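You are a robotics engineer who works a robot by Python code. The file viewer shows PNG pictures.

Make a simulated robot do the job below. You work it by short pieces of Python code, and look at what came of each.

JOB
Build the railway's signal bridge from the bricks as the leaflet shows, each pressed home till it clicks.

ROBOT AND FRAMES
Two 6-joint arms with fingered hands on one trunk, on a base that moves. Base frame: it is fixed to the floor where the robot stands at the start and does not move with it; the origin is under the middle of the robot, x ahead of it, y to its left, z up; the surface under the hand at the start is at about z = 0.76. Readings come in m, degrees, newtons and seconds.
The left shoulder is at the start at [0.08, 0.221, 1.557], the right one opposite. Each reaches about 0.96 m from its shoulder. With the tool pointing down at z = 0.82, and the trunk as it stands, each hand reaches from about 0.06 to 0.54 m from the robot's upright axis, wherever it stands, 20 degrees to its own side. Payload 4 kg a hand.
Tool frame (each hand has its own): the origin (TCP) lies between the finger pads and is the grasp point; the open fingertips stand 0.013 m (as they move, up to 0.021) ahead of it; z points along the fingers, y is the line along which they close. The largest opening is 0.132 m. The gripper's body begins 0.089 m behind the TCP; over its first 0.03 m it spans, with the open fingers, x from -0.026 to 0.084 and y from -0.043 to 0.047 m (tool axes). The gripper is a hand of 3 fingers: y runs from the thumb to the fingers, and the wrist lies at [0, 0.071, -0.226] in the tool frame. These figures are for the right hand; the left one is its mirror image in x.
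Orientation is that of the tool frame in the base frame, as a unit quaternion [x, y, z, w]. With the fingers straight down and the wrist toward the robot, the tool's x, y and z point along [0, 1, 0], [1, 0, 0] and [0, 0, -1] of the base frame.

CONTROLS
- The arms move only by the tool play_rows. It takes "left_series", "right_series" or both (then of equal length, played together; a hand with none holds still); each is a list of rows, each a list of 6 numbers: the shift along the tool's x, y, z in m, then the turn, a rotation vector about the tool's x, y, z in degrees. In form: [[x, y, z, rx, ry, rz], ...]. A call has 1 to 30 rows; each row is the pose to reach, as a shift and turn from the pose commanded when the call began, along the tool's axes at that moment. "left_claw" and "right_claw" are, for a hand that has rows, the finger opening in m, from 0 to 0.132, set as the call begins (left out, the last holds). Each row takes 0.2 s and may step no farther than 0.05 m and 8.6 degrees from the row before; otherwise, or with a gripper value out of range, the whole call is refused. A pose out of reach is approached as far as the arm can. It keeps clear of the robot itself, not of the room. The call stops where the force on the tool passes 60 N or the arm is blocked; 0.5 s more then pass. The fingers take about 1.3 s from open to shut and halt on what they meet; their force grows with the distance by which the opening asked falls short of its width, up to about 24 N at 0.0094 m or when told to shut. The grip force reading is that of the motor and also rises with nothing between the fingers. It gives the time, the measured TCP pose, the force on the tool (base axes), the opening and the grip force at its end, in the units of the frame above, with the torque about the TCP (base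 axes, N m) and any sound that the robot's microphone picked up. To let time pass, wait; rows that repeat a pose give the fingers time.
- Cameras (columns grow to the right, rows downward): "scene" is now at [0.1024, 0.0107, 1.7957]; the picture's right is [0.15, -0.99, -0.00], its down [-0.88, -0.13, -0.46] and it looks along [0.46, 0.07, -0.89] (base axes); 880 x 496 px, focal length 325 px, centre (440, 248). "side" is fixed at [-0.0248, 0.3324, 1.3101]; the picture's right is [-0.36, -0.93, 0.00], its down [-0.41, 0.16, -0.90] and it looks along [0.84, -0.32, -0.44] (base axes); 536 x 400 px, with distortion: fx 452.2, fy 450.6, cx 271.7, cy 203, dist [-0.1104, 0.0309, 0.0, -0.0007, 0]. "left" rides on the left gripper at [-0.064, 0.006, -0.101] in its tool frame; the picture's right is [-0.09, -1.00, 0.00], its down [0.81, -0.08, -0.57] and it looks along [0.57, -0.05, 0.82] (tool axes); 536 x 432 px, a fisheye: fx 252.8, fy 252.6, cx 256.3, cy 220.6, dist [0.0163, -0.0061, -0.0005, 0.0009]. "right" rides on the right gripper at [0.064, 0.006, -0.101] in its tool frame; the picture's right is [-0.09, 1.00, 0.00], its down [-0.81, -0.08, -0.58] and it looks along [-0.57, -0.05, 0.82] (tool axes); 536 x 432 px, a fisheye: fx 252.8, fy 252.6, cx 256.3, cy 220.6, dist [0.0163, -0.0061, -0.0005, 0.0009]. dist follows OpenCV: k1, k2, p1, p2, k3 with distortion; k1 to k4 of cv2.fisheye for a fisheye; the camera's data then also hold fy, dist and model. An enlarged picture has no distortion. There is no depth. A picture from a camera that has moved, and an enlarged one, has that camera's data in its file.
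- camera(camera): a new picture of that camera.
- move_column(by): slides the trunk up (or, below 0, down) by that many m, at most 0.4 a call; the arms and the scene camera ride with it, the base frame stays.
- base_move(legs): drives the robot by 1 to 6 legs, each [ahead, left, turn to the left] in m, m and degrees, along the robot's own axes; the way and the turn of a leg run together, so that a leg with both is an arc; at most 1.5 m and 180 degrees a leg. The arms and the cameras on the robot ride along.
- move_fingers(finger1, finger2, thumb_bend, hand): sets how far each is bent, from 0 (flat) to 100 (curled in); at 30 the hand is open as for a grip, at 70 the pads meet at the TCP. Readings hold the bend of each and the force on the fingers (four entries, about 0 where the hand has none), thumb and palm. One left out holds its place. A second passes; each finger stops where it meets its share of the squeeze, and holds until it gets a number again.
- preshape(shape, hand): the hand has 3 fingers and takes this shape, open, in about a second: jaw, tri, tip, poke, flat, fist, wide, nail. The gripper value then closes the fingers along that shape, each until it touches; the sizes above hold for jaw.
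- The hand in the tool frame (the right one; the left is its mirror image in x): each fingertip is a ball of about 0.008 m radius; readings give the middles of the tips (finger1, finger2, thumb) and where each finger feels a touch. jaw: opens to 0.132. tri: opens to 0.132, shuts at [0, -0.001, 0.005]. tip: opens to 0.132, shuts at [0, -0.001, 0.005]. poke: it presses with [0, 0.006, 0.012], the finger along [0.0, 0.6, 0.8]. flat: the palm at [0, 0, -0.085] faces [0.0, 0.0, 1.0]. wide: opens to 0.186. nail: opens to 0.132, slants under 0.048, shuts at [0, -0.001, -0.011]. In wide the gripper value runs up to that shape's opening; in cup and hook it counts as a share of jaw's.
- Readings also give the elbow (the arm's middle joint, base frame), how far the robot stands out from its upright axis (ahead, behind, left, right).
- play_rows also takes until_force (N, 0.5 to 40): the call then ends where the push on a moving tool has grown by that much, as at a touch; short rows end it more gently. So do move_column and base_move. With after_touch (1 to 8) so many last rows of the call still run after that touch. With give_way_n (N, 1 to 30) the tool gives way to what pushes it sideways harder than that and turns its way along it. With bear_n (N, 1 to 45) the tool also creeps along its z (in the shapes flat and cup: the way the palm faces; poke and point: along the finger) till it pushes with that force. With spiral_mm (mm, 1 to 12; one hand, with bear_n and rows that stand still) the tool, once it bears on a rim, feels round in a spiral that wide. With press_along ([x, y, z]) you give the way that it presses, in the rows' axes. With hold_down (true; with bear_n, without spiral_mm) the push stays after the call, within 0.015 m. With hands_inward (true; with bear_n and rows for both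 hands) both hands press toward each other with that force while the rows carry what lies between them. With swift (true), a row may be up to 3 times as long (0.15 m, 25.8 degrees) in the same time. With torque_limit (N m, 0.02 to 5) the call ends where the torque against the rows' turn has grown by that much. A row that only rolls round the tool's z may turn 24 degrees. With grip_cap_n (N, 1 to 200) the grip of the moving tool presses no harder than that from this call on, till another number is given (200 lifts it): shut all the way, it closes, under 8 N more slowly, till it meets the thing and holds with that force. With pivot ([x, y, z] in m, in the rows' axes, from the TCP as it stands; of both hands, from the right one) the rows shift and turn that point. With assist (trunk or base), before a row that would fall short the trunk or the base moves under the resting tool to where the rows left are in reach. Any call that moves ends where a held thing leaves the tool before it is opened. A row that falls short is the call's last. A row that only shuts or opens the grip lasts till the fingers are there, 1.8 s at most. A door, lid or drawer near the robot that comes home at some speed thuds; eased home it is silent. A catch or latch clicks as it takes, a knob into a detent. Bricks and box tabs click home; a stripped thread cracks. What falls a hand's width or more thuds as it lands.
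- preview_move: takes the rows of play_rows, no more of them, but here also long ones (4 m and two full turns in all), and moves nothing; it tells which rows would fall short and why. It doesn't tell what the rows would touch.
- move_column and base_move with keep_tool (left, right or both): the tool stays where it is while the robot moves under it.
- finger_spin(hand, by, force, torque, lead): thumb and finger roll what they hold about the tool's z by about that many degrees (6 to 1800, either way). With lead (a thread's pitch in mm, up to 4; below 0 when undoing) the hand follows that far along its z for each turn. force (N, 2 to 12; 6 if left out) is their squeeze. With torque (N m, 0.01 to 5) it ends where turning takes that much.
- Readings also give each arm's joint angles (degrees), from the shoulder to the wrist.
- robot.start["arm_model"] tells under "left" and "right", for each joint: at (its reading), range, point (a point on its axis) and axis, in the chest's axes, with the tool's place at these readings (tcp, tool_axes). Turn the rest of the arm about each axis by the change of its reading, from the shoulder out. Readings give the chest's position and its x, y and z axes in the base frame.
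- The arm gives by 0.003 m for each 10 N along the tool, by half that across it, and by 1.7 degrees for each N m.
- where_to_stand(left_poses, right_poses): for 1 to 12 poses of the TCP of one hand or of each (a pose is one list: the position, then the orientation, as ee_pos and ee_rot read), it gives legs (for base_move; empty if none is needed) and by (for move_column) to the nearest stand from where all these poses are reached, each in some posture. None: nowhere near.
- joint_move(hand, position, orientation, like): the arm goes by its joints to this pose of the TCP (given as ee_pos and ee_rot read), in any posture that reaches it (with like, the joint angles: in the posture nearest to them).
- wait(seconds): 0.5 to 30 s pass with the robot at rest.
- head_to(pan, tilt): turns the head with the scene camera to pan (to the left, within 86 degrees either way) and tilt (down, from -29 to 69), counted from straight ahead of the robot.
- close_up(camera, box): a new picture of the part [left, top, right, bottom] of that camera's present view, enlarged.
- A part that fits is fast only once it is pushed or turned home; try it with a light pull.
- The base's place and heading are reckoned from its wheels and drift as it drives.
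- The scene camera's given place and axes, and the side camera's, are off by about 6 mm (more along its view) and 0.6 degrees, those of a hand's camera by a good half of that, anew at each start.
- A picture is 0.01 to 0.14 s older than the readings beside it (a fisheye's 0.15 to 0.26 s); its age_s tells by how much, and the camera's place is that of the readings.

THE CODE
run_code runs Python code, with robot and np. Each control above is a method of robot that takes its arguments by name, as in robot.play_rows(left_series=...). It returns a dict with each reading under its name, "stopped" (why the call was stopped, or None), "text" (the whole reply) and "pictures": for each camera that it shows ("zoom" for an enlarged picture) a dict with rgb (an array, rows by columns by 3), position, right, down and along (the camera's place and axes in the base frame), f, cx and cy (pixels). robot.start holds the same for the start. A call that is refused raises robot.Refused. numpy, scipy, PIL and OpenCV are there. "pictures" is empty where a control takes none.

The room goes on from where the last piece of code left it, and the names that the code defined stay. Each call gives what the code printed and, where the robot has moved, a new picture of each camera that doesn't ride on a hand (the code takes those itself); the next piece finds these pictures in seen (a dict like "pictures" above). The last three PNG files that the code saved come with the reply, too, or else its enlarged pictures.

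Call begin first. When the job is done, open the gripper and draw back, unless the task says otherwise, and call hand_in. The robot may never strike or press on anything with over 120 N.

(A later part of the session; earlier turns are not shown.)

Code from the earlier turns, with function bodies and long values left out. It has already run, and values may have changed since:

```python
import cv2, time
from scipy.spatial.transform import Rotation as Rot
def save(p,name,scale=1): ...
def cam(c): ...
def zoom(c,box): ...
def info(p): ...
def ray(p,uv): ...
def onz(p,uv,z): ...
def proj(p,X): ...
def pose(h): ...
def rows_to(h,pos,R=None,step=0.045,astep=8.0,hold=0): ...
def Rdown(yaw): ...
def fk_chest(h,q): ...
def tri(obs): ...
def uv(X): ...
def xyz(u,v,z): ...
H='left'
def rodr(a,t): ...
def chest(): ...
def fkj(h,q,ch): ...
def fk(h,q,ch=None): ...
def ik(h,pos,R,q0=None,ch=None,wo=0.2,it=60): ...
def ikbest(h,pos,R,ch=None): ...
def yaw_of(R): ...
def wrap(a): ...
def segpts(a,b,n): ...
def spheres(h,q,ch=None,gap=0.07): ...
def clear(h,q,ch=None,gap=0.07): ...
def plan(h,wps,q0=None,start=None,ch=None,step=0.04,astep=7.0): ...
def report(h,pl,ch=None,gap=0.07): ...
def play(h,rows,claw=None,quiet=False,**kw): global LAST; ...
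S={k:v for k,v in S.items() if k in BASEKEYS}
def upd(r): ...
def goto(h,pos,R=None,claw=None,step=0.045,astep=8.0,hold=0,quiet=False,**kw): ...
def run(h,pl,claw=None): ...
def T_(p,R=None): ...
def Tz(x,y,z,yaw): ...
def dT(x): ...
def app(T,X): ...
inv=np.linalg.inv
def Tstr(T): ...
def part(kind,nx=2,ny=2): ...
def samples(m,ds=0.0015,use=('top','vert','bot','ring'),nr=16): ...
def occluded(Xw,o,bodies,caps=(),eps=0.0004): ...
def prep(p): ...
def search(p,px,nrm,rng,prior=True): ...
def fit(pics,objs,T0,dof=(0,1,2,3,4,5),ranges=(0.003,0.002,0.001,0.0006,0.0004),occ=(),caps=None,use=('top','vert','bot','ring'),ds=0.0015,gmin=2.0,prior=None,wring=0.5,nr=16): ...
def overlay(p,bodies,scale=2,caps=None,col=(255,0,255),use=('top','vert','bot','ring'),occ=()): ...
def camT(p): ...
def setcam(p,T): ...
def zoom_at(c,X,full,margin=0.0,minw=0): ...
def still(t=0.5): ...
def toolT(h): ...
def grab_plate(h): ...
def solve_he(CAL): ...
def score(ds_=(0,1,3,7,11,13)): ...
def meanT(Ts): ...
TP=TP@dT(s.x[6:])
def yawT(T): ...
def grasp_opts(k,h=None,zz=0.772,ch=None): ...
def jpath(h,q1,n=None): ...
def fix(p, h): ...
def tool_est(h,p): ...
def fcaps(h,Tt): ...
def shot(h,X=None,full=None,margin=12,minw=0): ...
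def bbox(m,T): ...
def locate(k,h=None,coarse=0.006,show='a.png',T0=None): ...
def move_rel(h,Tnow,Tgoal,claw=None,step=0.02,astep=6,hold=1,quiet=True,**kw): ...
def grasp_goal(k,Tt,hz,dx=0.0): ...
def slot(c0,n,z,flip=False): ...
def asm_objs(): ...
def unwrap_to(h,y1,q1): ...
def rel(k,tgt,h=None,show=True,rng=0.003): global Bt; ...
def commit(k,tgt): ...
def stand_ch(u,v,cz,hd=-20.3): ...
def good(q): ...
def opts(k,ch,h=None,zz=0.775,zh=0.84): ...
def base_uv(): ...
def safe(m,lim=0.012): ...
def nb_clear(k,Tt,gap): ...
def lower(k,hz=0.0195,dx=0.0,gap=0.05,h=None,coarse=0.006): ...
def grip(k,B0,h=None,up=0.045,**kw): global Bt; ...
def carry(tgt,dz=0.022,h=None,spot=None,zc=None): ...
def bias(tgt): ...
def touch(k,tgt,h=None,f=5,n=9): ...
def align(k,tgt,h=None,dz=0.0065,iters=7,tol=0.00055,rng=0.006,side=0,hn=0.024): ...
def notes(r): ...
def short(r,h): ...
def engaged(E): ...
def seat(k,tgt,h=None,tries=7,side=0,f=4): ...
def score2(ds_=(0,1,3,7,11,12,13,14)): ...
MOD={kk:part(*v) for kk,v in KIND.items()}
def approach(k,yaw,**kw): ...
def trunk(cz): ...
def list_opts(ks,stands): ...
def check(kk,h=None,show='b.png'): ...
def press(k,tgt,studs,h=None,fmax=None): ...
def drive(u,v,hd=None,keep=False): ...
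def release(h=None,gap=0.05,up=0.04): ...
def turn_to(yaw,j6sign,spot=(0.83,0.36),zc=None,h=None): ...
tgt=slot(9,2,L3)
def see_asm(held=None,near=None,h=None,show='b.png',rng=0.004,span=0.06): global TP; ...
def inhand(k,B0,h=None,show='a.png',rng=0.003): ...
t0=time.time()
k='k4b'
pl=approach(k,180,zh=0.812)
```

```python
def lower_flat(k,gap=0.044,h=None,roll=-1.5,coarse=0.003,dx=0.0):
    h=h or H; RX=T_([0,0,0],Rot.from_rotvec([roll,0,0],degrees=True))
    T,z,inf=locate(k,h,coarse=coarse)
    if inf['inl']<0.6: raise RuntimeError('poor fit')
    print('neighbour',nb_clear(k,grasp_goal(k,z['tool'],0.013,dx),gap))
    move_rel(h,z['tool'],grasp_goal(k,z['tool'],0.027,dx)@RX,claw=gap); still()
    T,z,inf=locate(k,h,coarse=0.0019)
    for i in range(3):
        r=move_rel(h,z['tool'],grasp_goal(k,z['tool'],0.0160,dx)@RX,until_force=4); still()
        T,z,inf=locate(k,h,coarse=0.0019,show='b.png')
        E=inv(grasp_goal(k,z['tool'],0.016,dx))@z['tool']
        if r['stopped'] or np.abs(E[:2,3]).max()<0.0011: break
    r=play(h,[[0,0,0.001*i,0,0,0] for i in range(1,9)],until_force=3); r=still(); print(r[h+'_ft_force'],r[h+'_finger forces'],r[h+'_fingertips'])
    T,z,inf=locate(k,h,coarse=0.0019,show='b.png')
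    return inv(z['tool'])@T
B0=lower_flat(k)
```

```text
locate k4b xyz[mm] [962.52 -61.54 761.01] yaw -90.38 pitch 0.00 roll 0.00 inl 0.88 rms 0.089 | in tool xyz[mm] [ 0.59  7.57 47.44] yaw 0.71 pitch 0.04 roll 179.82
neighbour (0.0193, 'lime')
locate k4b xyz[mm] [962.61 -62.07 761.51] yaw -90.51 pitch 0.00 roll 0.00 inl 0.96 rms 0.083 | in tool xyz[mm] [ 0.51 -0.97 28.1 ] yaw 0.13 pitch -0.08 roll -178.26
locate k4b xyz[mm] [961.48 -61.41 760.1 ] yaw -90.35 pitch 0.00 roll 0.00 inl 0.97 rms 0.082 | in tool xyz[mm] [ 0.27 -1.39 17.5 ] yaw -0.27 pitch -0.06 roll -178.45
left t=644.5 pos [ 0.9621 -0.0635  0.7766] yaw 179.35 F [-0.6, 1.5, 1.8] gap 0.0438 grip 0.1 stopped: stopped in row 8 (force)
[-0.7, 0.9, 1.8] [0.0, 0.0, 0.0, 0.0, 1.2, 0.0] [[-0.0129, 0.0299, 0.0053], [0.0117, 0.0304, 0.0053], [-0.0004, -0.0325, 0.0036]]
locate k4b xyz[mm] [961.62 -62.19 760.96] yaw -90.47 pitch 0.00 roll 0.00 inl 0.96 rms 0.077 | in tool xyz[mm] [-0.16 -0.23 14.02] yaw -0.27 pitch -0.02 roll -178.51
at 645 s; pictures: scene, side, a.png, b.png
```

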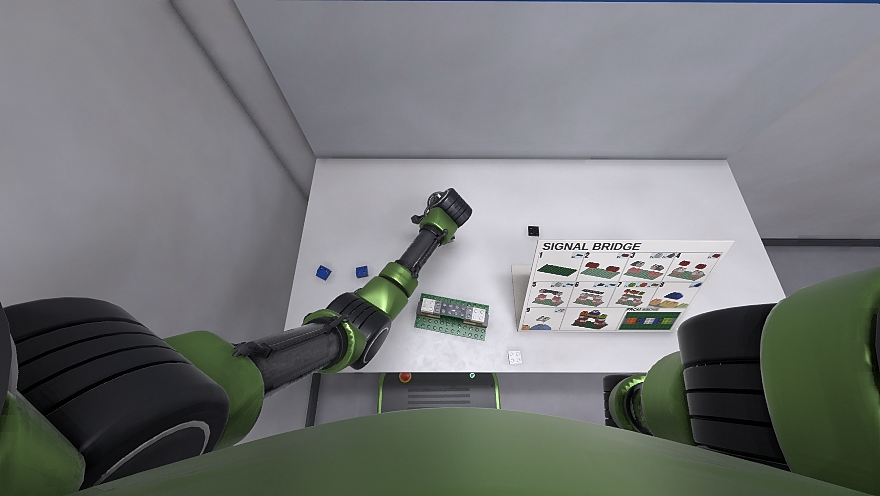

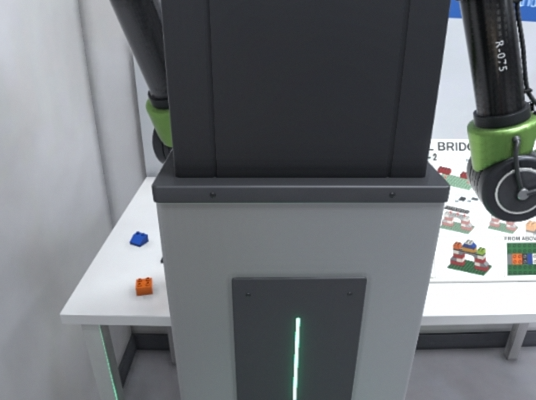

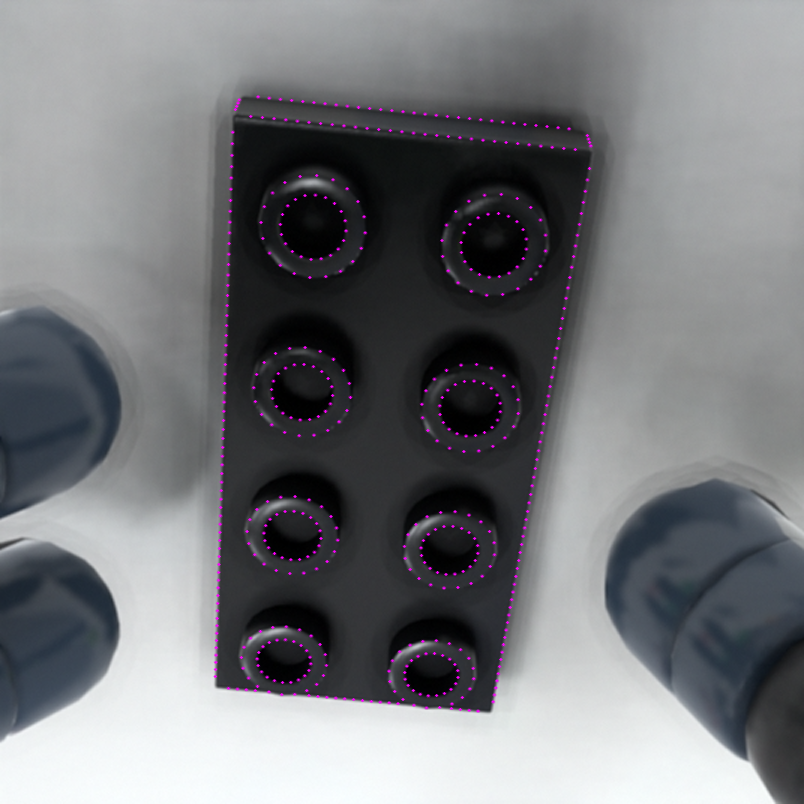

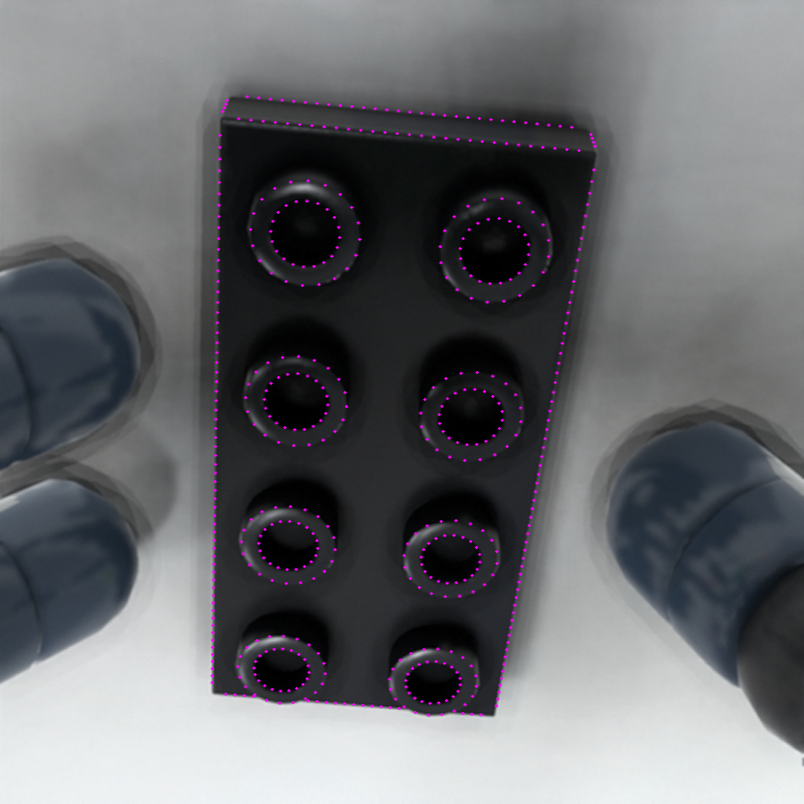

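```python
r=play(H,[[0]*6]*6,bear_n=5); print(r['left_finger forces'],r['left_fingertips'],r.get('left_touch'))
r=play(H,[[0]*6]*8,claw=0.0,bear_n=4,grip_cap_n=10); print(r['left_finger forces'],r['left_fingertips'],r.get('left_touch'))
still(); Bt,_=inhand(k,B0,show='a.png')
r=play(H,[[0,0,-0.002,0,0,0],[0,0,-0.004,0,0,0],[0,0,-0.007,0,0,0]]); print(r['left_finger forces'],r['left_fingertips'],r.get('left_touch'))
still(); Bt,_=inhand(k,Bt,show='b.png')
```

```text
left t=646.4 pos [ 0.9642 -0.063   0.7754] yaw 179.35 F [1.0, 0.9, 4.3] gap 0.0451 grip 0.0 stopped: None
[0.0, 0.1, 0.0, 0.0, 4.6, 0.0] [[-0.0129, 0.0299, 0.0053], [0.0117, 0.0304, 0.0053], [-0.0009, -0.0307, 0.0043]] [None, None, [-0.0004, -0.0339, 0.0141]]
left t=649.2 pos [ 0.9638 -0.0627  0.7759] yaw 179.35 F [0.2, -0.6, 3.7] gap 0.0257 grip 5.4 stopped: None
[2.1, 1.7, 0.1, 0.0, 4.7, 0.0] [[-0.0111, 0.0191, 0.0056], [0.0123, 0.0192, 0.005], [0.0005, -0.0214, 0.0038]] [[-0.01, 0.0147, 0.0105], [0.0129, 0.0149, 0.0085], [-0.0005, -0.0172, 0.0094]]
in hand xyz[mm] [-0.61 -0.68 13.97] yaw 0.71 pitch 0.26 roll -178.80 inl 0.96 rms 0.078 sd [0.09 0.05 0.15 0.33 0.18 0.08]
left t=651.2 pos [ 0.9629 -0.0629  0.7816] yaw 179.35 F [0.3, -0.9, 1.7] gap 0.0085 grip 0.1 stopped: stopped in row 3 (left hand): the held thing left the tool; the commanded pose is now the measured one
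[0.4, 0.8, 0.0, 0.0, 2.1, 0.1] [[-0.012, 0.0141, 0.0053], [0.0124, 0.0136, 0.0062], [0.0002, -0.0146, 0.0053]] [None, [0.0098, 0.0094, 0.0113], [0.001, -0.0116, 0.0113]]
in hand xyz[mm] [ 0.05  1.85 21.39] yaw 1.81 pitch 0.35 roll -178.83 inl 0.92 rms 0.08 sd [0.1  0.08 0.2  0.48 0.22 0.11]
at 652 s; pictures: scene, side, a.png, b.png
```

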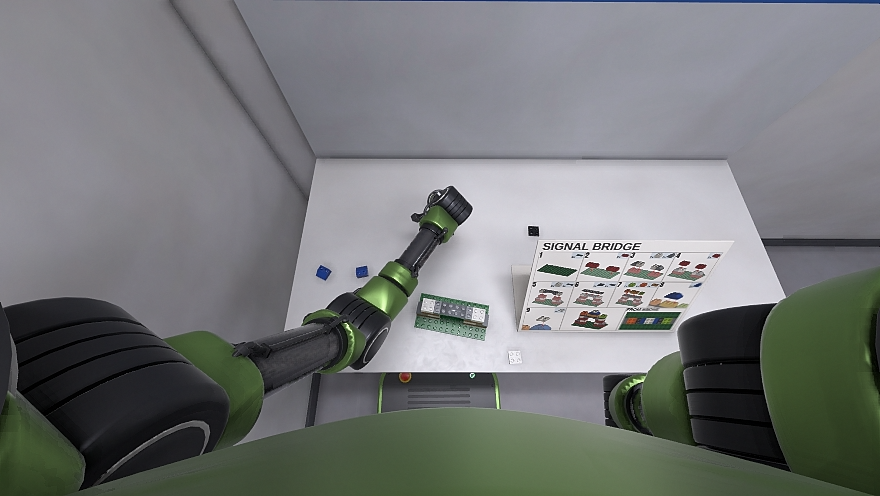

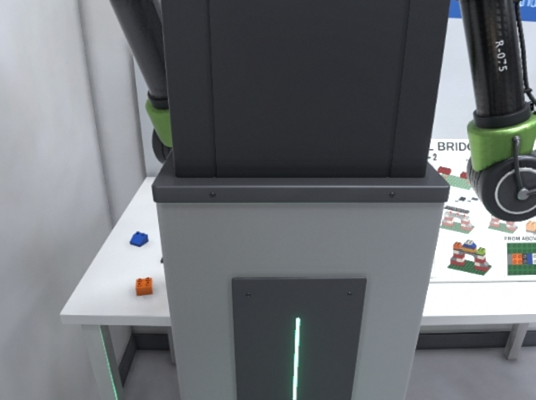

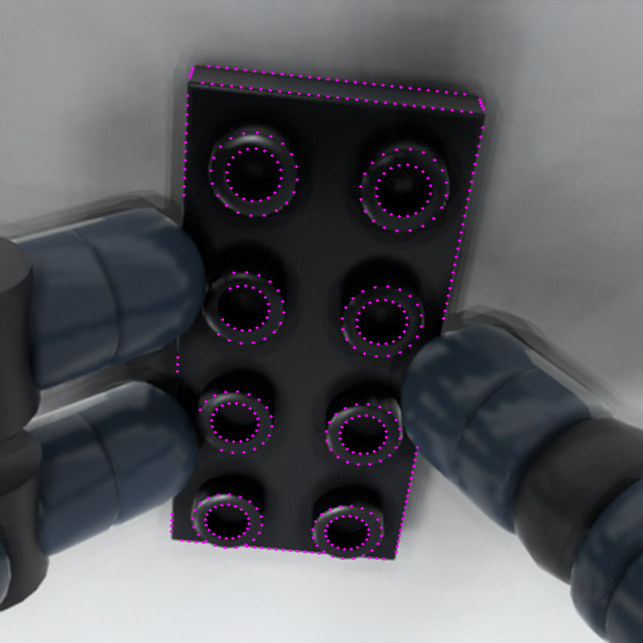

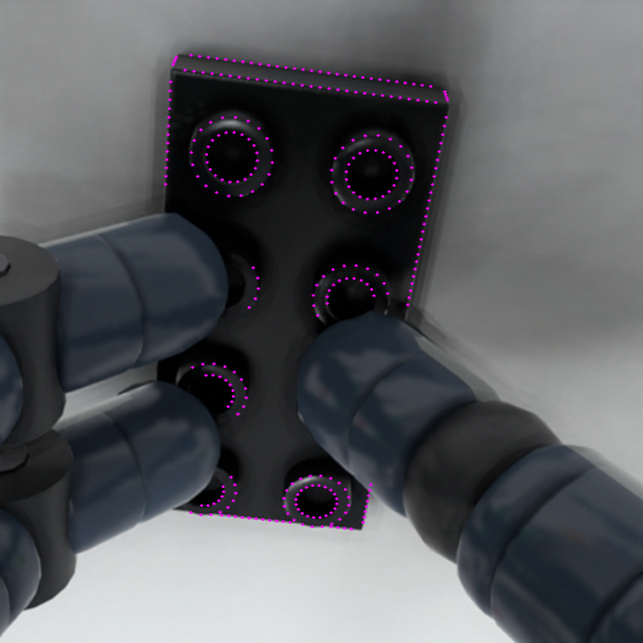

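```python
play(H,[[0,0,-0.004,0,0,0]]*2,claw=0.04,quiet=True)
play(H,[[0,0,-0.02,0,0,0],[0,0,-0.04,0,0,0]],quiet=True); still()
r=upd(robot.preshape(shape='nail',hand=H)); notes(r)
r=play(H,[[0]*6]*3,claw=0.042); print(r['left_fingertips'],r['left_bend']); still()
T,z,inf=locate(k,coarse=0.005)
f=shot(H); z=shot(H,app(f['tool'],np.array([[0.02,0.05,-0.01],[-0.02,-0.05,-0.01],[-0.02,0.05,0],[0.02,-0.05,0]])),f,5); save(z,'b.png',2)
```

```text
left t=657.4 pos [ 0.9656 -0.0607  0.8264] yaw 179.35 F [-0.3, 0.6, 0.0] gap 0.0422 grip 0.1 stopped: None
[[-0.0122, 0.0291, -0.0109], [0.0117, 0.029, -0.011], [-0.0003, -0.0295, -0.0126]] [61.0, 61.0, 48.0]
locate k4b xyz[mm] [962.73 -63.06 761.49] yaw -91.50 pitch 0.00 roll 0.00 inl 0.88 rms 0.087 | in tool xyz[mm] [ 0.45  1.13 65.33] yaw 0.83 pitch 0.06 roll -178.55
at 658 s; pictures: scene, side, a.png, b.png
```

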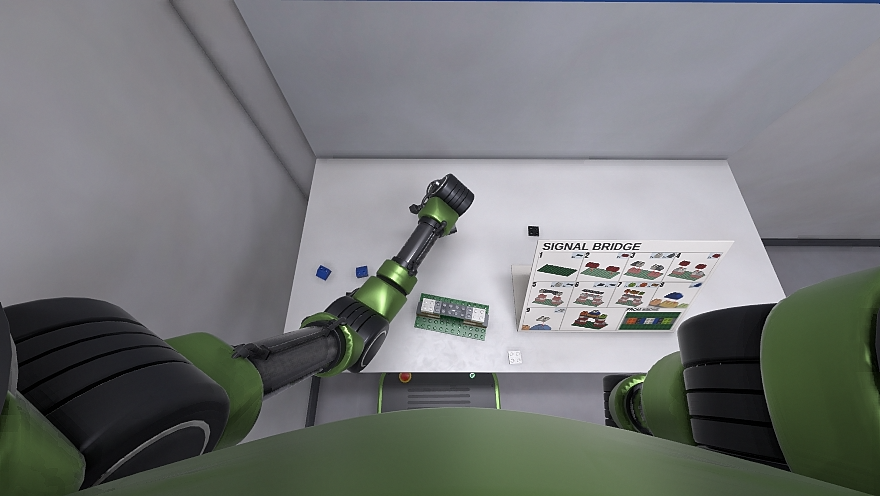

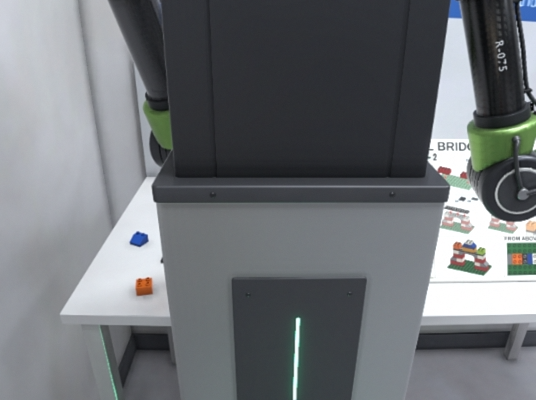

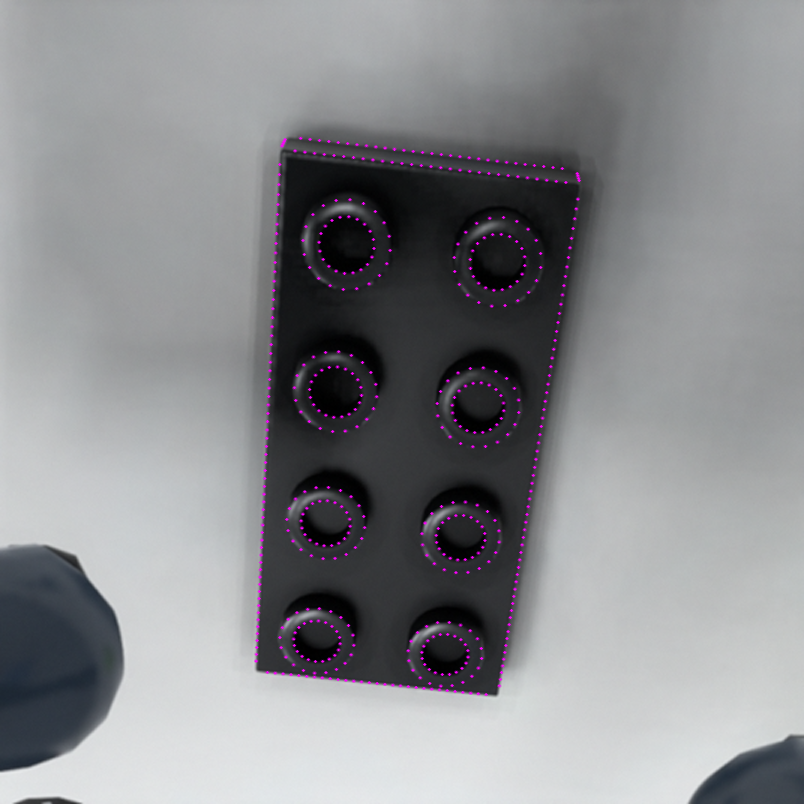

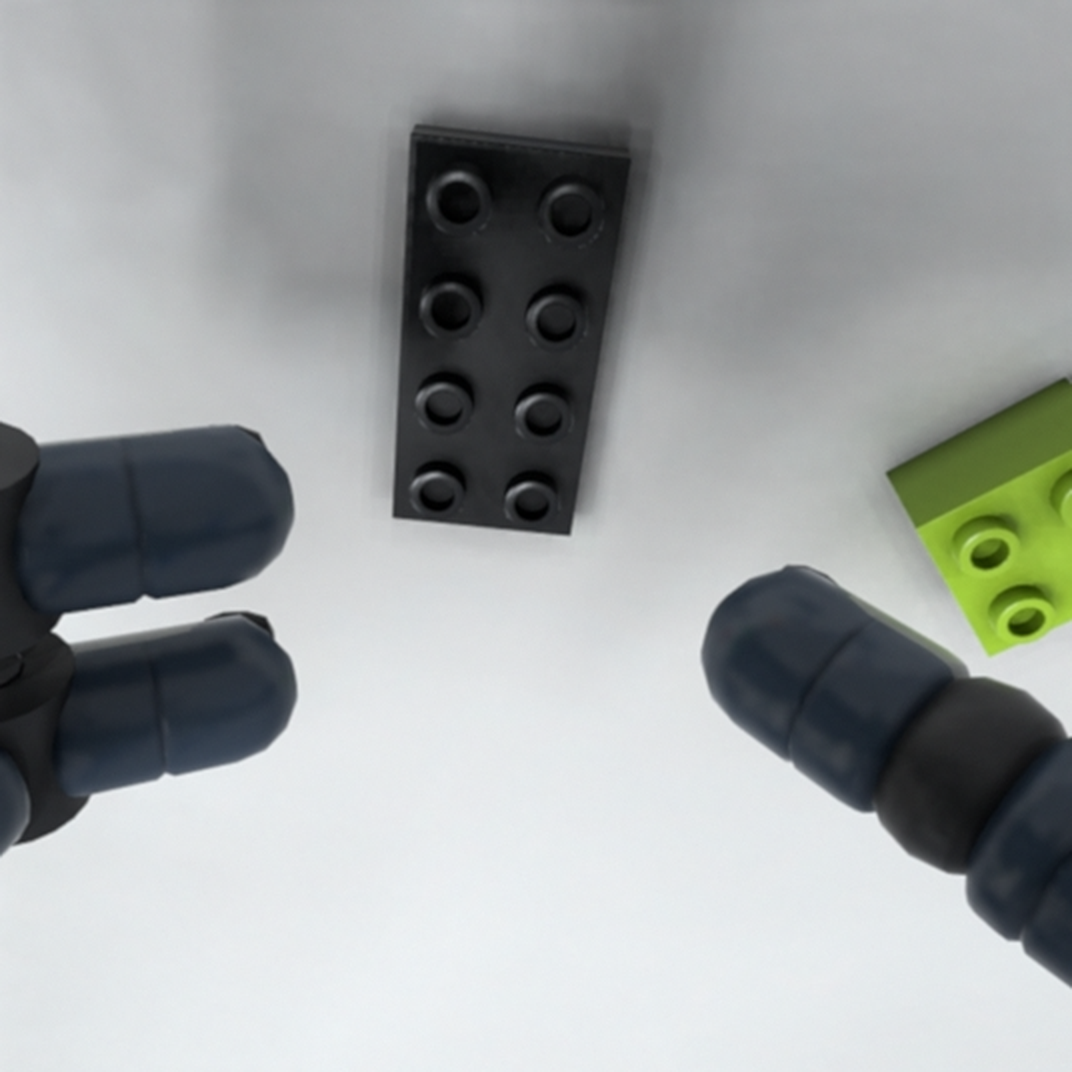

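```python
def fcaps(h,Tt):
    out=[]; dv=(0.92,-0.39) if S[h+'_shape']=='nail' else (0.72,-0.69)
    for t in S[h+'_fingertips']:
        t=np.array(t); s=np.sign(t[1]) if abs(t[1])>1e-4 else 1
        for a,r in((0,0.0097),(0.007,0.0105),(0.014,0.011),(0.021,0.012),(0.028,0.013),(0.036,0.014)):
            out.append((app(Tt,(t+a*np.array([0,s*dv[0],dv[1]]))[None])[0],r))
    return out
def lower_nail(k,h=None,roll=-0.5,coarse=0.003,dx=0.0):
    h=h or H; RX=T_([0,0,0],Rot.from_rotvec([roll,0,0],degrees=True))
    T,z,inf=locate(k,h,coarse=coarse)
    if inf['inl']<0.6: raise RuntimeError('poor fit')
    move_rel(h,z['tool'],grasp_goal(k,z['tool'],0.014,dx)@RX); still()
    T,z,inf=locate(k,h,coarse=0.0019)
    for i in range(3):
        r=move_rel(h,z['tool'],grasp_goal(k,z['tool'],0.003,dx)@RX,until_force=3); still()
        T,z,inf=locate(k,h,coarse=0.0019,show='b.png')
        E=inv(grasp_goal(k,z['tool'],0.003,dx))@z['tool']
        if r['stopped'] or np.abs(E[:2,3]).max()<0.0011: break
    r=play(h,[[0]*6]*8,bear_n=3); r=still(); print(r[h+'_ft_force'],r[h+'_finger forces'],r[h+'_fingertips'],r.get(h+'_touch'))
    T,z,inf=locate(k,h,coarse=0.0019,show='b.png')
    return inv(z['tool'])@T
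B0=lower_nail(k)
r=play(H,[[0]*6]*10,claw=0.0,bear_n=3,grip_cap_n=5); print(r['left_finger forces'],r['left_fingertips'],r.get('left_touch'))
still(); Bt,_=inhand(k,B0,show='c.png')
```

```text
locate k4b xyz[mm] [962.76 -63.05 761.69] yaw -91.49 pitch 0.00 roll 0.00 inl 0.88 rms 0.086 | in tool xyz[mm] [ 0.43  1.1  65.12] yaw 0.82 pitch 0.06 roll -178.55
locate k4b xyz[mm] [961.5  -62.59 760.37] yaw -91.54 pitch 0.00 roll 0.00 inl 0.97 rms 0.077 | in tool xyz[mm] [ 0.27 -1.2  13.15] yaw -0.07 pitch -0.10 roll -179.20
locate k4b xyz[mm] [960.79 -62.32 762.31] yaw -91.56 pitch 0.00 roll 0.00 inl 0.96 rms 0.079 | in tool xyz[mm] [ 0.84 -1.1   3.46] yaw -0.06 pitch -0.19 roll -179.67
left t=662.7 pos [ 0.9623 -0.0632  0.7582] yaw 178.38 F [0.4, 1.1, 3.6] gap 0.0422 grip 0.1 stopped: None
[-1.2, 0.9, 4.8] [0.0, 0.0, 0.0, 0.0, 4.9, 0.0] [[-0.0122, 0.0291, -0.0109], [0.0117, 0.029, -0.011], [-0.0002, -0.0283, -0.0111]] [None, None, [-0.0013, -0.0291, -0.0018]]
locate k4b xyz[mm] [960.64 -63.69 762.  ] yaw -91.54 pitch 0.00 roll 0.00 inl 0.97 rms 0.073 | in tool xyz[mm] [ 0.86 -0.2  -3.27] yaw -0.06 pitch -0.12 roll 179.98
left t=666.0 pos [ 0.9618 -0.0621  0.76  ] yaw 178.22 F [0.3, 0.3, 5.1] gap 0.0259 grip 5.1 stopped: None
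[2.3, 2.3, 0.1, 0.0, 4.6, 0.1] [[-0.0123, 0.0203, -0.0107], [0.0124, 0.0213, -0.0114], [-0.0009, -0.021, -0.013]] [[-0.0122, 0.015, -0.0071], [0.0114, 0.0146, -0.007], [-0.0004, -0.0159, -0.008]]
in hand xyz[mm] [ 1.08 -0.29 -2.55] yaw 0.59 pitch 0.10 roll -179.84 inl 0.98 rms 0.075 sd [0.1  0.05 0.13 0.29 0.17 0.08]
at 667 s; pictures: scene, side, a.png, b.png, c.png
```

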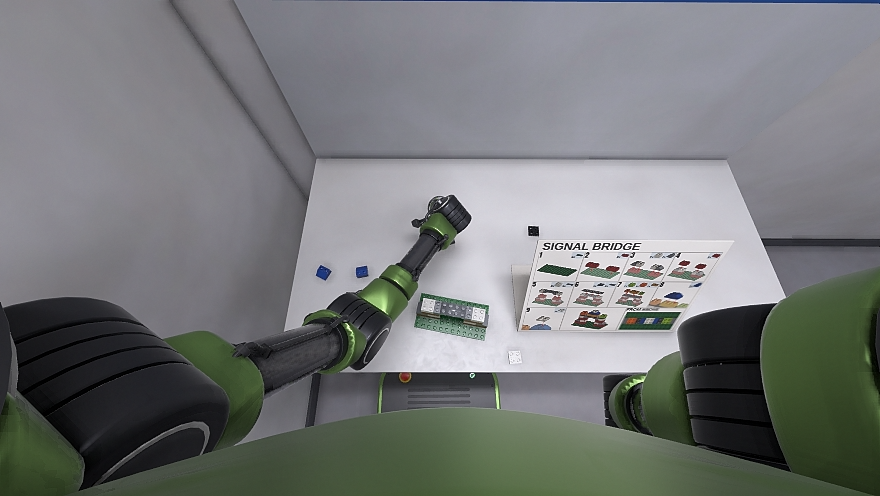

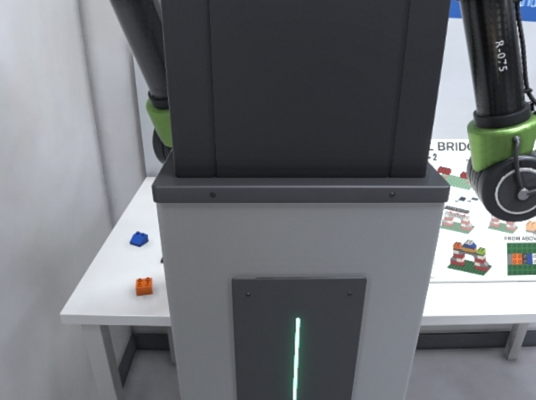

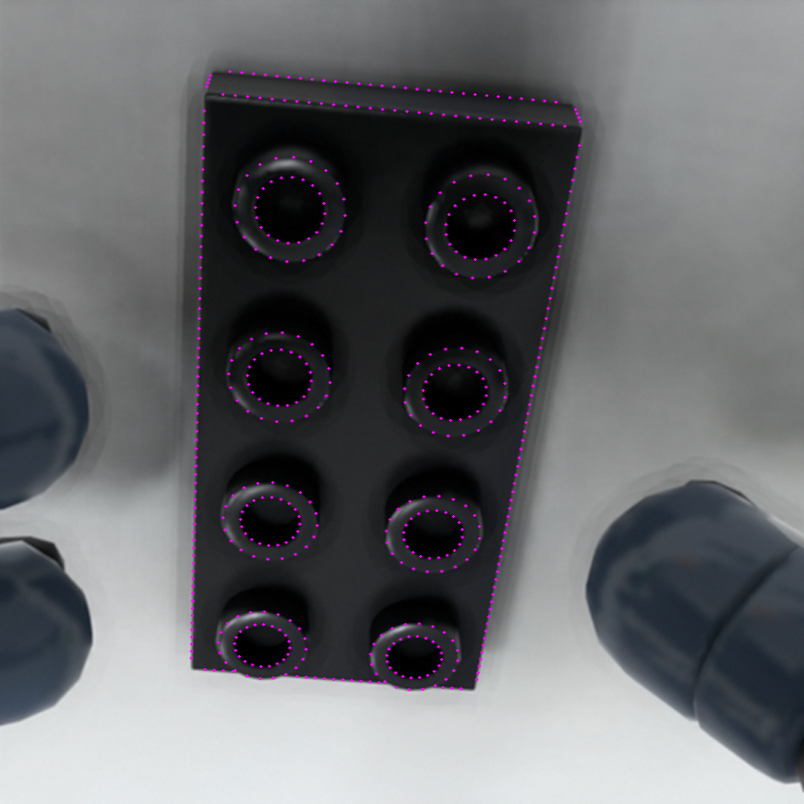

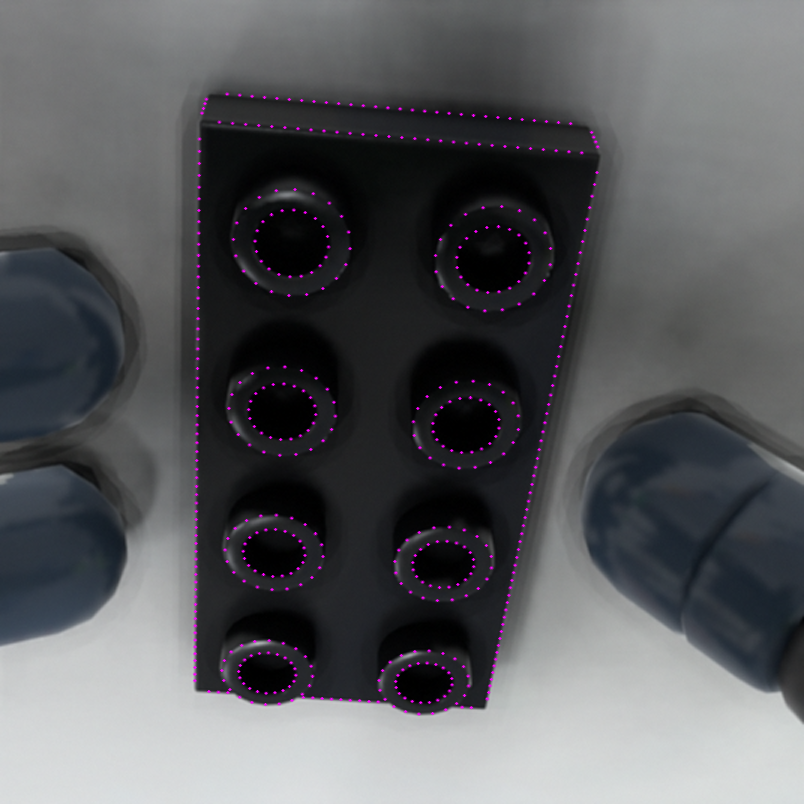

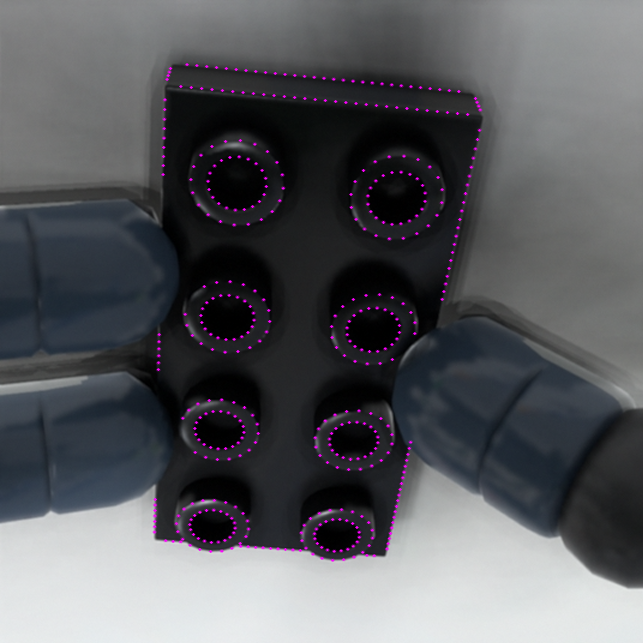

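```python
for b in(8,14):
    r=play(H,[[0]*6]*8,bear_n=b); print(r['left_finger forces'],r['left_fingertips'],r.get('left_touch'))
    still(); Bt,_=inhand(k,Bt,show='c.png')
```

```text
left t=668.4 pos [ 0.962  -0.0629  0.7586] yaw 178.38 F [-1.8, 0.1, 8.0] gap 0.0267 grip 5.2 stopped: None
[3.5, 3.3, 0.1, 0.0, 6.6, 0.0] [[-0.0123, 0.0203, -0.0107], [0.012, 0.0207, -0.011], [-0.0009, -0.021, -0.013]] [[-0.012, 0.0151, -0.0079], [0.0122, 0.0149, -0.0083], [-0.0003, -0.0172, -0.0079]]
in hand xyz[mm] [ 0.74 -0.42 -3.41] yaw 0.55 pitch 0.05 roll -179.99 inl 0.98 rms 0.073 sd [0.1  0.05 0.13 0.29 0.16 0.08]
left t=670.6 pos [ 0.9612 -0.0625  0.757 ] yaw 178.38 F [0.6, 3.1, 14.2] gap 0.0282 grip 5.1 stopped: None
[4.0, 3.6, 0.0, 0.0, 12.2, 0.0] [[-0.0117, 0.0196, -0.0118], [0.0122, 0.0208, -0.0115], [0.0003, -0.0205, -0.0138]] [[-0.0119, 0.0154, -0.0092], [0.0126, 0.0153, -0.0093], [-0.0015, -0.0182, -0.0086]]
in hand xyz[mm] [ 0.42 -0.25 -4.66] yaw 0.50 pitch -0.04 roll 179.72 inl 0.98 rms 0.069 sd [0.1  0.05 0.13 0.29 0.16 0.08]
at 671 s; pictures: scene, side, c.png
```

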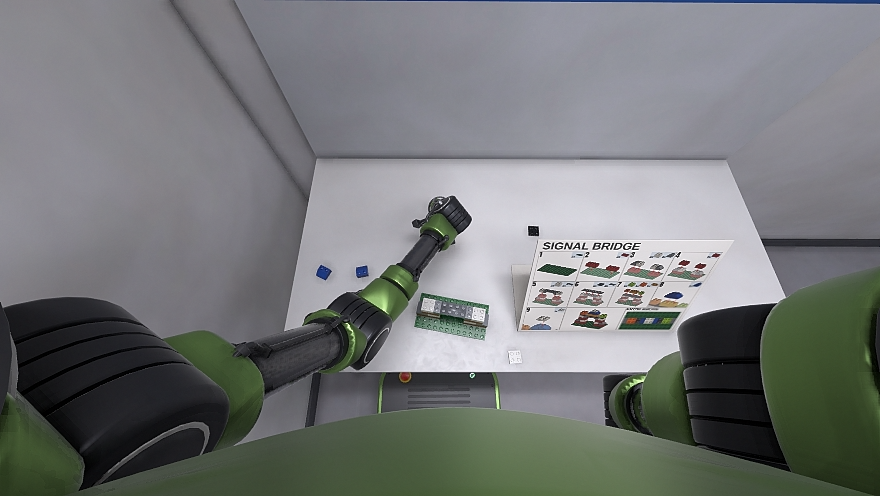

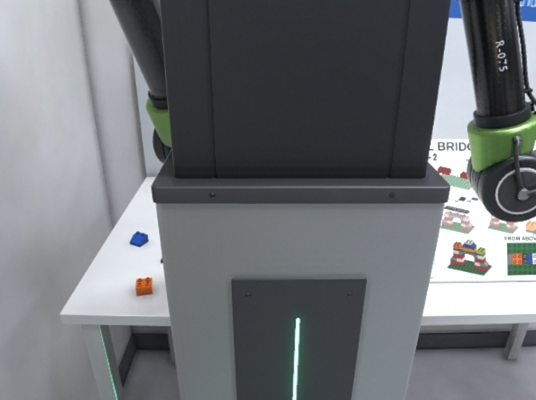

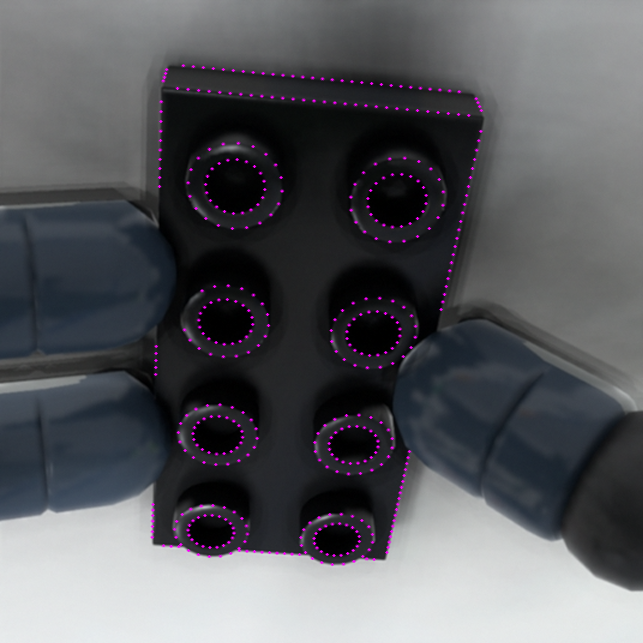

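```python
for d in(0.003,0.003,0.003):
    r=play(H,[[0,0,-d/2,0,0,0],[0,0,-d,0,0,0]]); print(r['left_finger forces'],r['left_fingertips'],r.get('left_touch'))
    still(); Bt,_=inhand(k,Bt,show='c.png')
    if r['stopped'] or Bt[2,3]>0.0005: break
```

```text
left t=671.8 pos [ 0.9611 -0.0626  0.7574] yaw 178.38 F [-1.4, 2.4, 9.6] gap 0.0276 grip 5.3 stopped: None
[3.1, 3.9, 0.1, 0.1, 7.6, 0.0] [[-0.0117, 0.0196, -0.0118], [0.0121, 0.0203, -0.0116], [-0.0002, -0.0221, -0.0126]] [[-0.0121, 0.0149, -0.0089], [0.012, 0.0156, -0.0092], [0.0004, -0.017, -0.009]]
in hand xyz[mm] [ 0.35 -0.44 -4.12] yaw 0.43 pitch 0.06 roll 179.93 inl 0.98 rms 0.072 sd [0.1  0.05 0.13 0.29 0.16 0.08]
left t=673.0 pos [ 0.9607 -0.0628  0.7587] yaw 178.38 F [-1.4, 0.4, 4.8] gap 0.0271 grip 4.8 stopped: None
[2.1, 2.6, 0.0, 0.0, 4.9, 0.0] [[-0.0113, 0.0195, -0.0121], [0.0121, 0.0203, -0.0116], [0.0002, -0.0219, -0.013]] [[-0.0118, 0.0147, -0.0078], [0.0113, 0.0147, -0.0081], [0.0005, -0.0175, -0.0083]]
in hand xyz[mm] [ 0.67 -0.82 -3.08] yaw 0.46 pitch 0.11 roll -179.96 inl 0.97 rms 0.073 sd [0.1  0.05 0.13 0.29 0.16 0.08]
left t=674.2 pos [ 0.961  -0.0625  0.76  ] yaw 178.38 F [0.7, -1.0, 1.4] gap 0.0261 grip 4.5 stopped: None
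[1.4, 1.8, 0.0, 0.0, 2.9, 0.0] [[-0.0118, 0.0188, -0.0116], [0.0117, 0.0186, -0.0121], [0.0002, -0.0219, -0.013]] [[-0.0101, 0.014, -0.006], [0.0124, 0.0138, -0.0053], [0.0, -0.0168, -0.0072]]
in hand xyz[mm] [ 0.81 -1.23 -1.87] yaw 0.42 pitch 0.16 roll -179.95 inl 0.98 rms 0.074 sd [0.1  0.05 0.13 0.3  0.17 0.08]
at 675 s; pictures: scene, side, c.png
```

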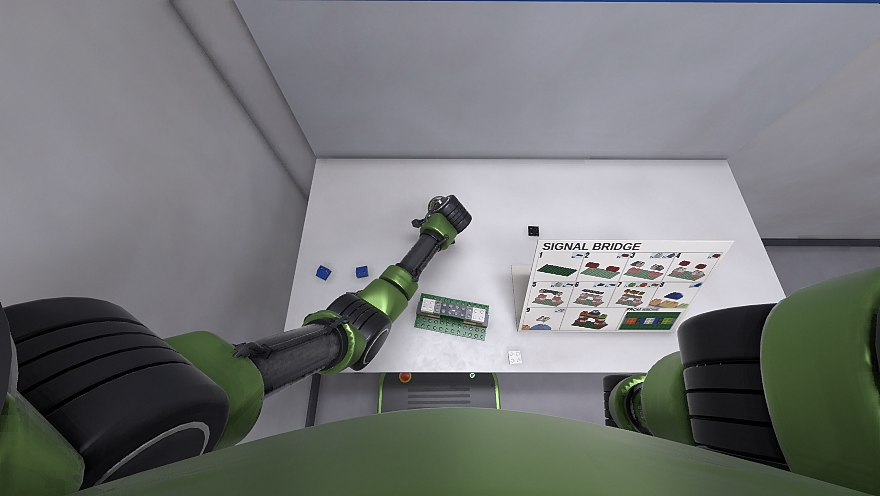

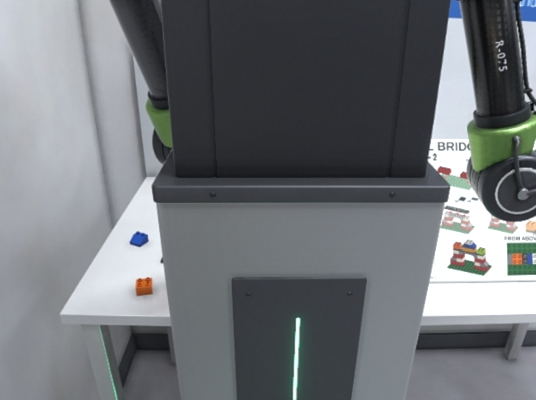

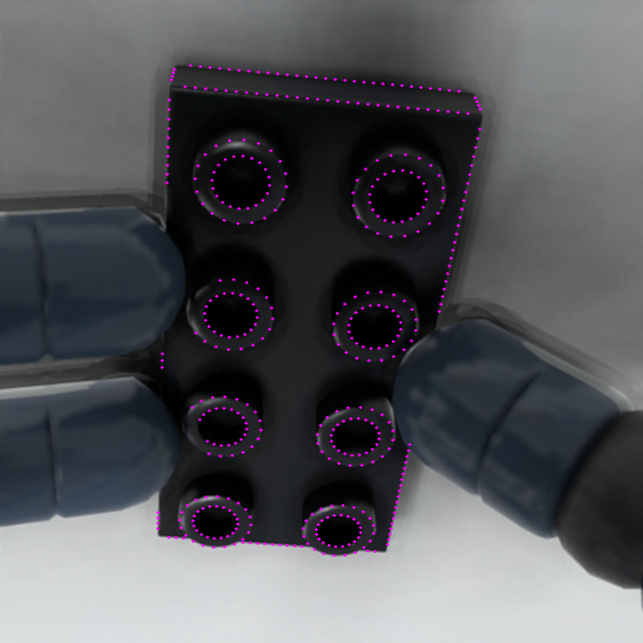

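```python
r=play(H,[[0,0,-0.002,0,0,0]]*3,claw=0.038); still()
T,z,inf=locate(k,coarse=0.003)
def rd(r,h=None):
    h=h or H; t=r.get(h+'_touch'); print('  F',r[h+'_ft_force'],'ff',r[h+'_finger forces'],'tips',r[h+'_fingertips'],'touch',t)
for roll in(1.0,2.5):
    RX=T_([0,0,0],Rot.from_rotvec([roll,0,0],degrees=True))
    move_rel(H,z['tool'],grasp_goal(k,z['tool'],0.001)@RX,until_force=3); still()
    r=play(H,[[0]*6]*10,bear_n=7,quiet=True); r=still(); rd(r)
    T,z,inf=locate(k,coarse=0.0019)
```

```text
left t=675.8 pos [ 0.9608 -0.0622  0.7616] yaw 178.54 F [-0.3, 0.5, 0.1] gap 0.038 grip 0.0 stopped: None
locate k4b xyz[mm] [961.21 -62.6  761.76] yaw -92.06 pitch 0.00 roll 0.00 inl 0.97 rms 0.074 | in tool xyz[mm] [ 0.92 -1.33 -0.22] yaw 0.42 pitch -0.08 roll -179.72
  F [-0.1, 0.6, 5.7] ff [1.5, 1.4, 0.0, 0.0, 3.7, 0.1] tips [[-0.0129, 0.0269, -0.0108], [0.0119, 0.0262, -0.0107], [0.0002, -0.0282, -0.0121]] touch [[-0.012, 0.0215, -0.0036], [0.0108, 0.0231, -0.0032], [-0.0003, -0.0274, -0.0008]]
locate k4b xyz[mm] [961.66 -61.58 761.11] yaw -92.06 pitch 0.00 roll 0.00 inl 0.98 rms 0.075 | in tool xyz[mm] [-0.16 -0.28 -3.45] yaw 0.01 pitch -0.05 roll 178.59
  F [-1.4, 1.3, 6.0] ff [3.8, 2.6, 0.0, 0.0, 0.0, 0.0] tips [[-0.0127, 0.0271, -0.0114], [0.0125, 0.0276, -0.0112], [-0.0008, -0.0279, -0.012]] touch [[-0.0103, 0.0224, -0.0024], [0.013, 0.0227, -0.0033], None]
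locate k4b xyz[mm] [961.51 -62.54 760.52] yaw -91.98 pitch 0.00 roll 0.00 inl 0.98 rms 0.076 | in tool xyz[mm] [ 0.14 -1.67 -3.17] yaw -0.07 pitch 0.25 roll 178.05
at 685 s; pictures: scene, side, a.png
```

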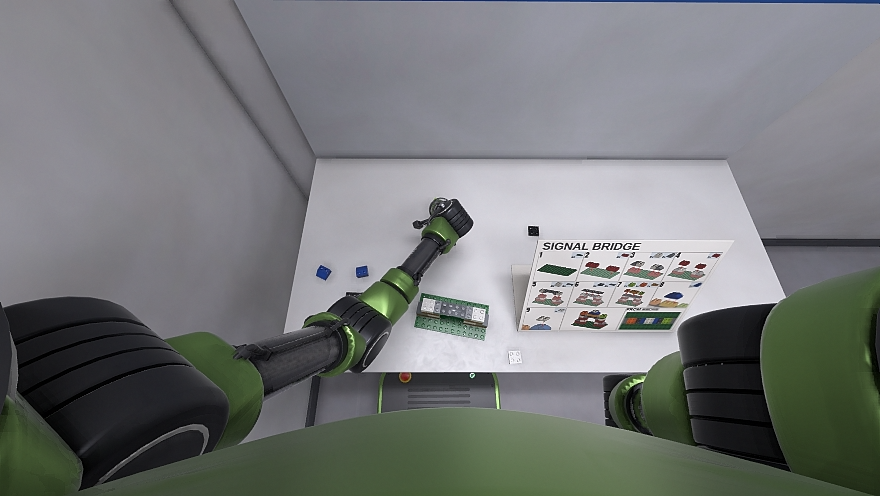

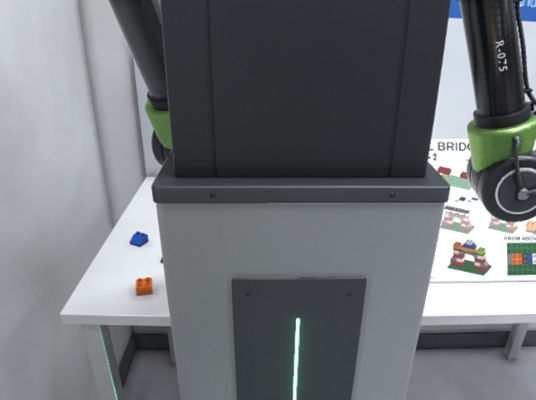

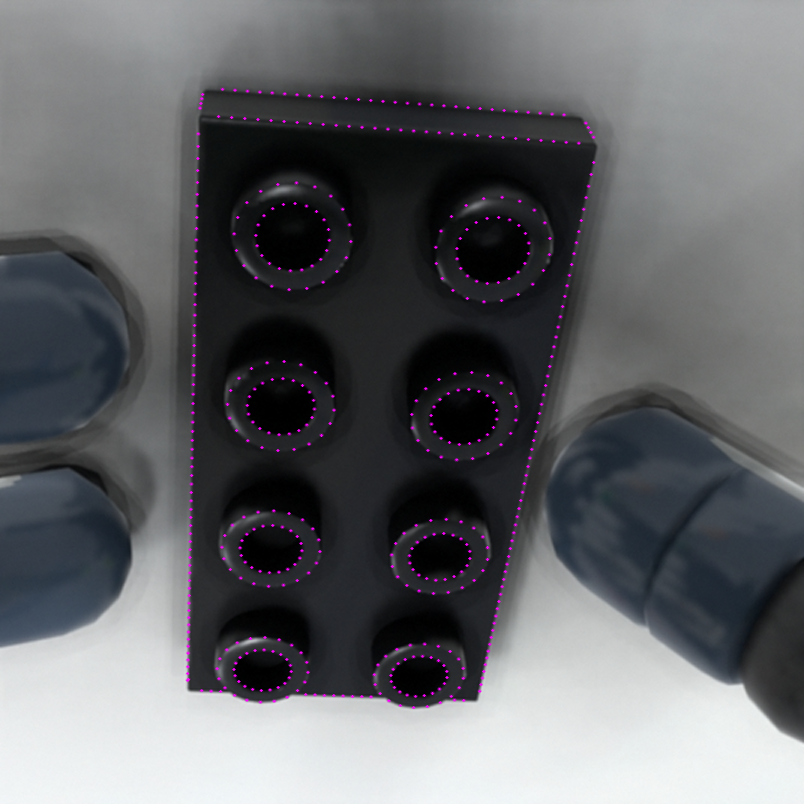

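```python
RX=T_([0,0,0],Rot.from_rotvec([1.0,0,0],degrees=True))
move_rel(H,z['tool'],grasp_goal(k,z['tool'],0.001)@RX); still()
r=play(H,[[0]*6]*10,bear_n=6,quiet=True); r=still(); rd(r)
T,z,inf=locate(k,coarse=0.0019); B0=inv(z['tool'])@T
r=play(H,[[0]*6]*8,claw=0.0,bear_n=6,grip_cap_n=5); rd(r)
Bt,_=inhand(k,B0,show='b.png')
r=play(H,[[0,0,-0.008,0,0,0]]); rd(r)
r=still(); rd(r); Bt,_=inhand(k,Bt,show='c.png')
```

```text
F [-1.3, 0.5, 6.2] ff [0.9, 1.9, 0.0, 0.0, 3.4, 0.0] tips [[-0.0127, 0.0271, -0.0114], [0.0121, 0.0267, -0.011], [-0.0008, -0.0279, -0.012]] touch [[-0.012, 0.0222, -0.0027], [0.0115, 0.0233, -0.0021], [-0.0001, -0.0272, -0.0009]]
locate k4b xyz[mm] [962.04 -62.02 761.75] yaw -91.99 pitch 0.00 roll 0.00 inl 0.97 rms 0.073 | in tool xyz[mm] [ 0.33  0.43 -3.12] yaw 0.02 pitch -0.04 roll 178.53
left t=690.7 pos [ 0.9629 -0.0622  0.7576] yaw 177.90 F [1.8, 0.9, 7.2] gap 0.0273 grip 4.6 stopped: None
  F [1.8, 0.9, 7.2] ff [2.9, 3.5, 0.0, 0.0, 7.7, 0.0] tips [[-0.0115, 0.0198, -0.0109], [0.0125, 0.0209, -0.0114], [0.0001, -0.0218, -0.0126]] touch [[-0.0117, 0.0145, -0.0076], [0.011, 0.0171, -0.0079], [-0.0011, -0.0171, -0.0077]]
in hand xyz[mm] [ 0.13 -0.58 -4.09] yaw 0.52 pitch 0.17 roll 178.35 inl 0.98 rms 0.073 sd [0.1  0.05 0.13 0.28 0.16 0.08]
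left t=691.5 pos [ 0.9617 -0.0614  0.7622] yaw 177.89 F [-0.2, -0.2, 0.1] gap 0.0237 grip 5.3 stopped: None
  F [-0.2, -0.2, 0.1] ff [0.8, 0.9, 0.0, 0.0, 1.7, 0.0] tips [[-0.0126, 0.0193, -0.0124], [0.0124, 0.0185, -0.0113], [0.0004, -0.02, -0.0127]] touch [[-0.0115, 0.0138, -0.0037], [0.011, 0.0135, -0.004], [-0.0013, -0.0179, -0.0035]]
  F [-0.1, 0.7, 1.2] ff [1.5, 1.7, 0.0, 0.0, 3.3, 0.1] tips [[-0.0119, 0.0191, -0.0108], [0.0124, 0.0185, -0.0113], [0.0004, -0.02, -0.0127]] touch [[-0.0109, 0.0142, -0.0039], [0.0119, 0.0137, -0.0037], [-0.0002, -0.018, -0.0031]]
in hand xyz[mm] [ 0.91 -1.52  0.79] yaw 0.47 pitch 0.33 roll 178.53 inl 0.98 rms 0.077 sd [0.1  0.06 0.14 0.31 0.17 0.09]
at 692 s; pictures: scene, side, a.png, b.png, c.png
```

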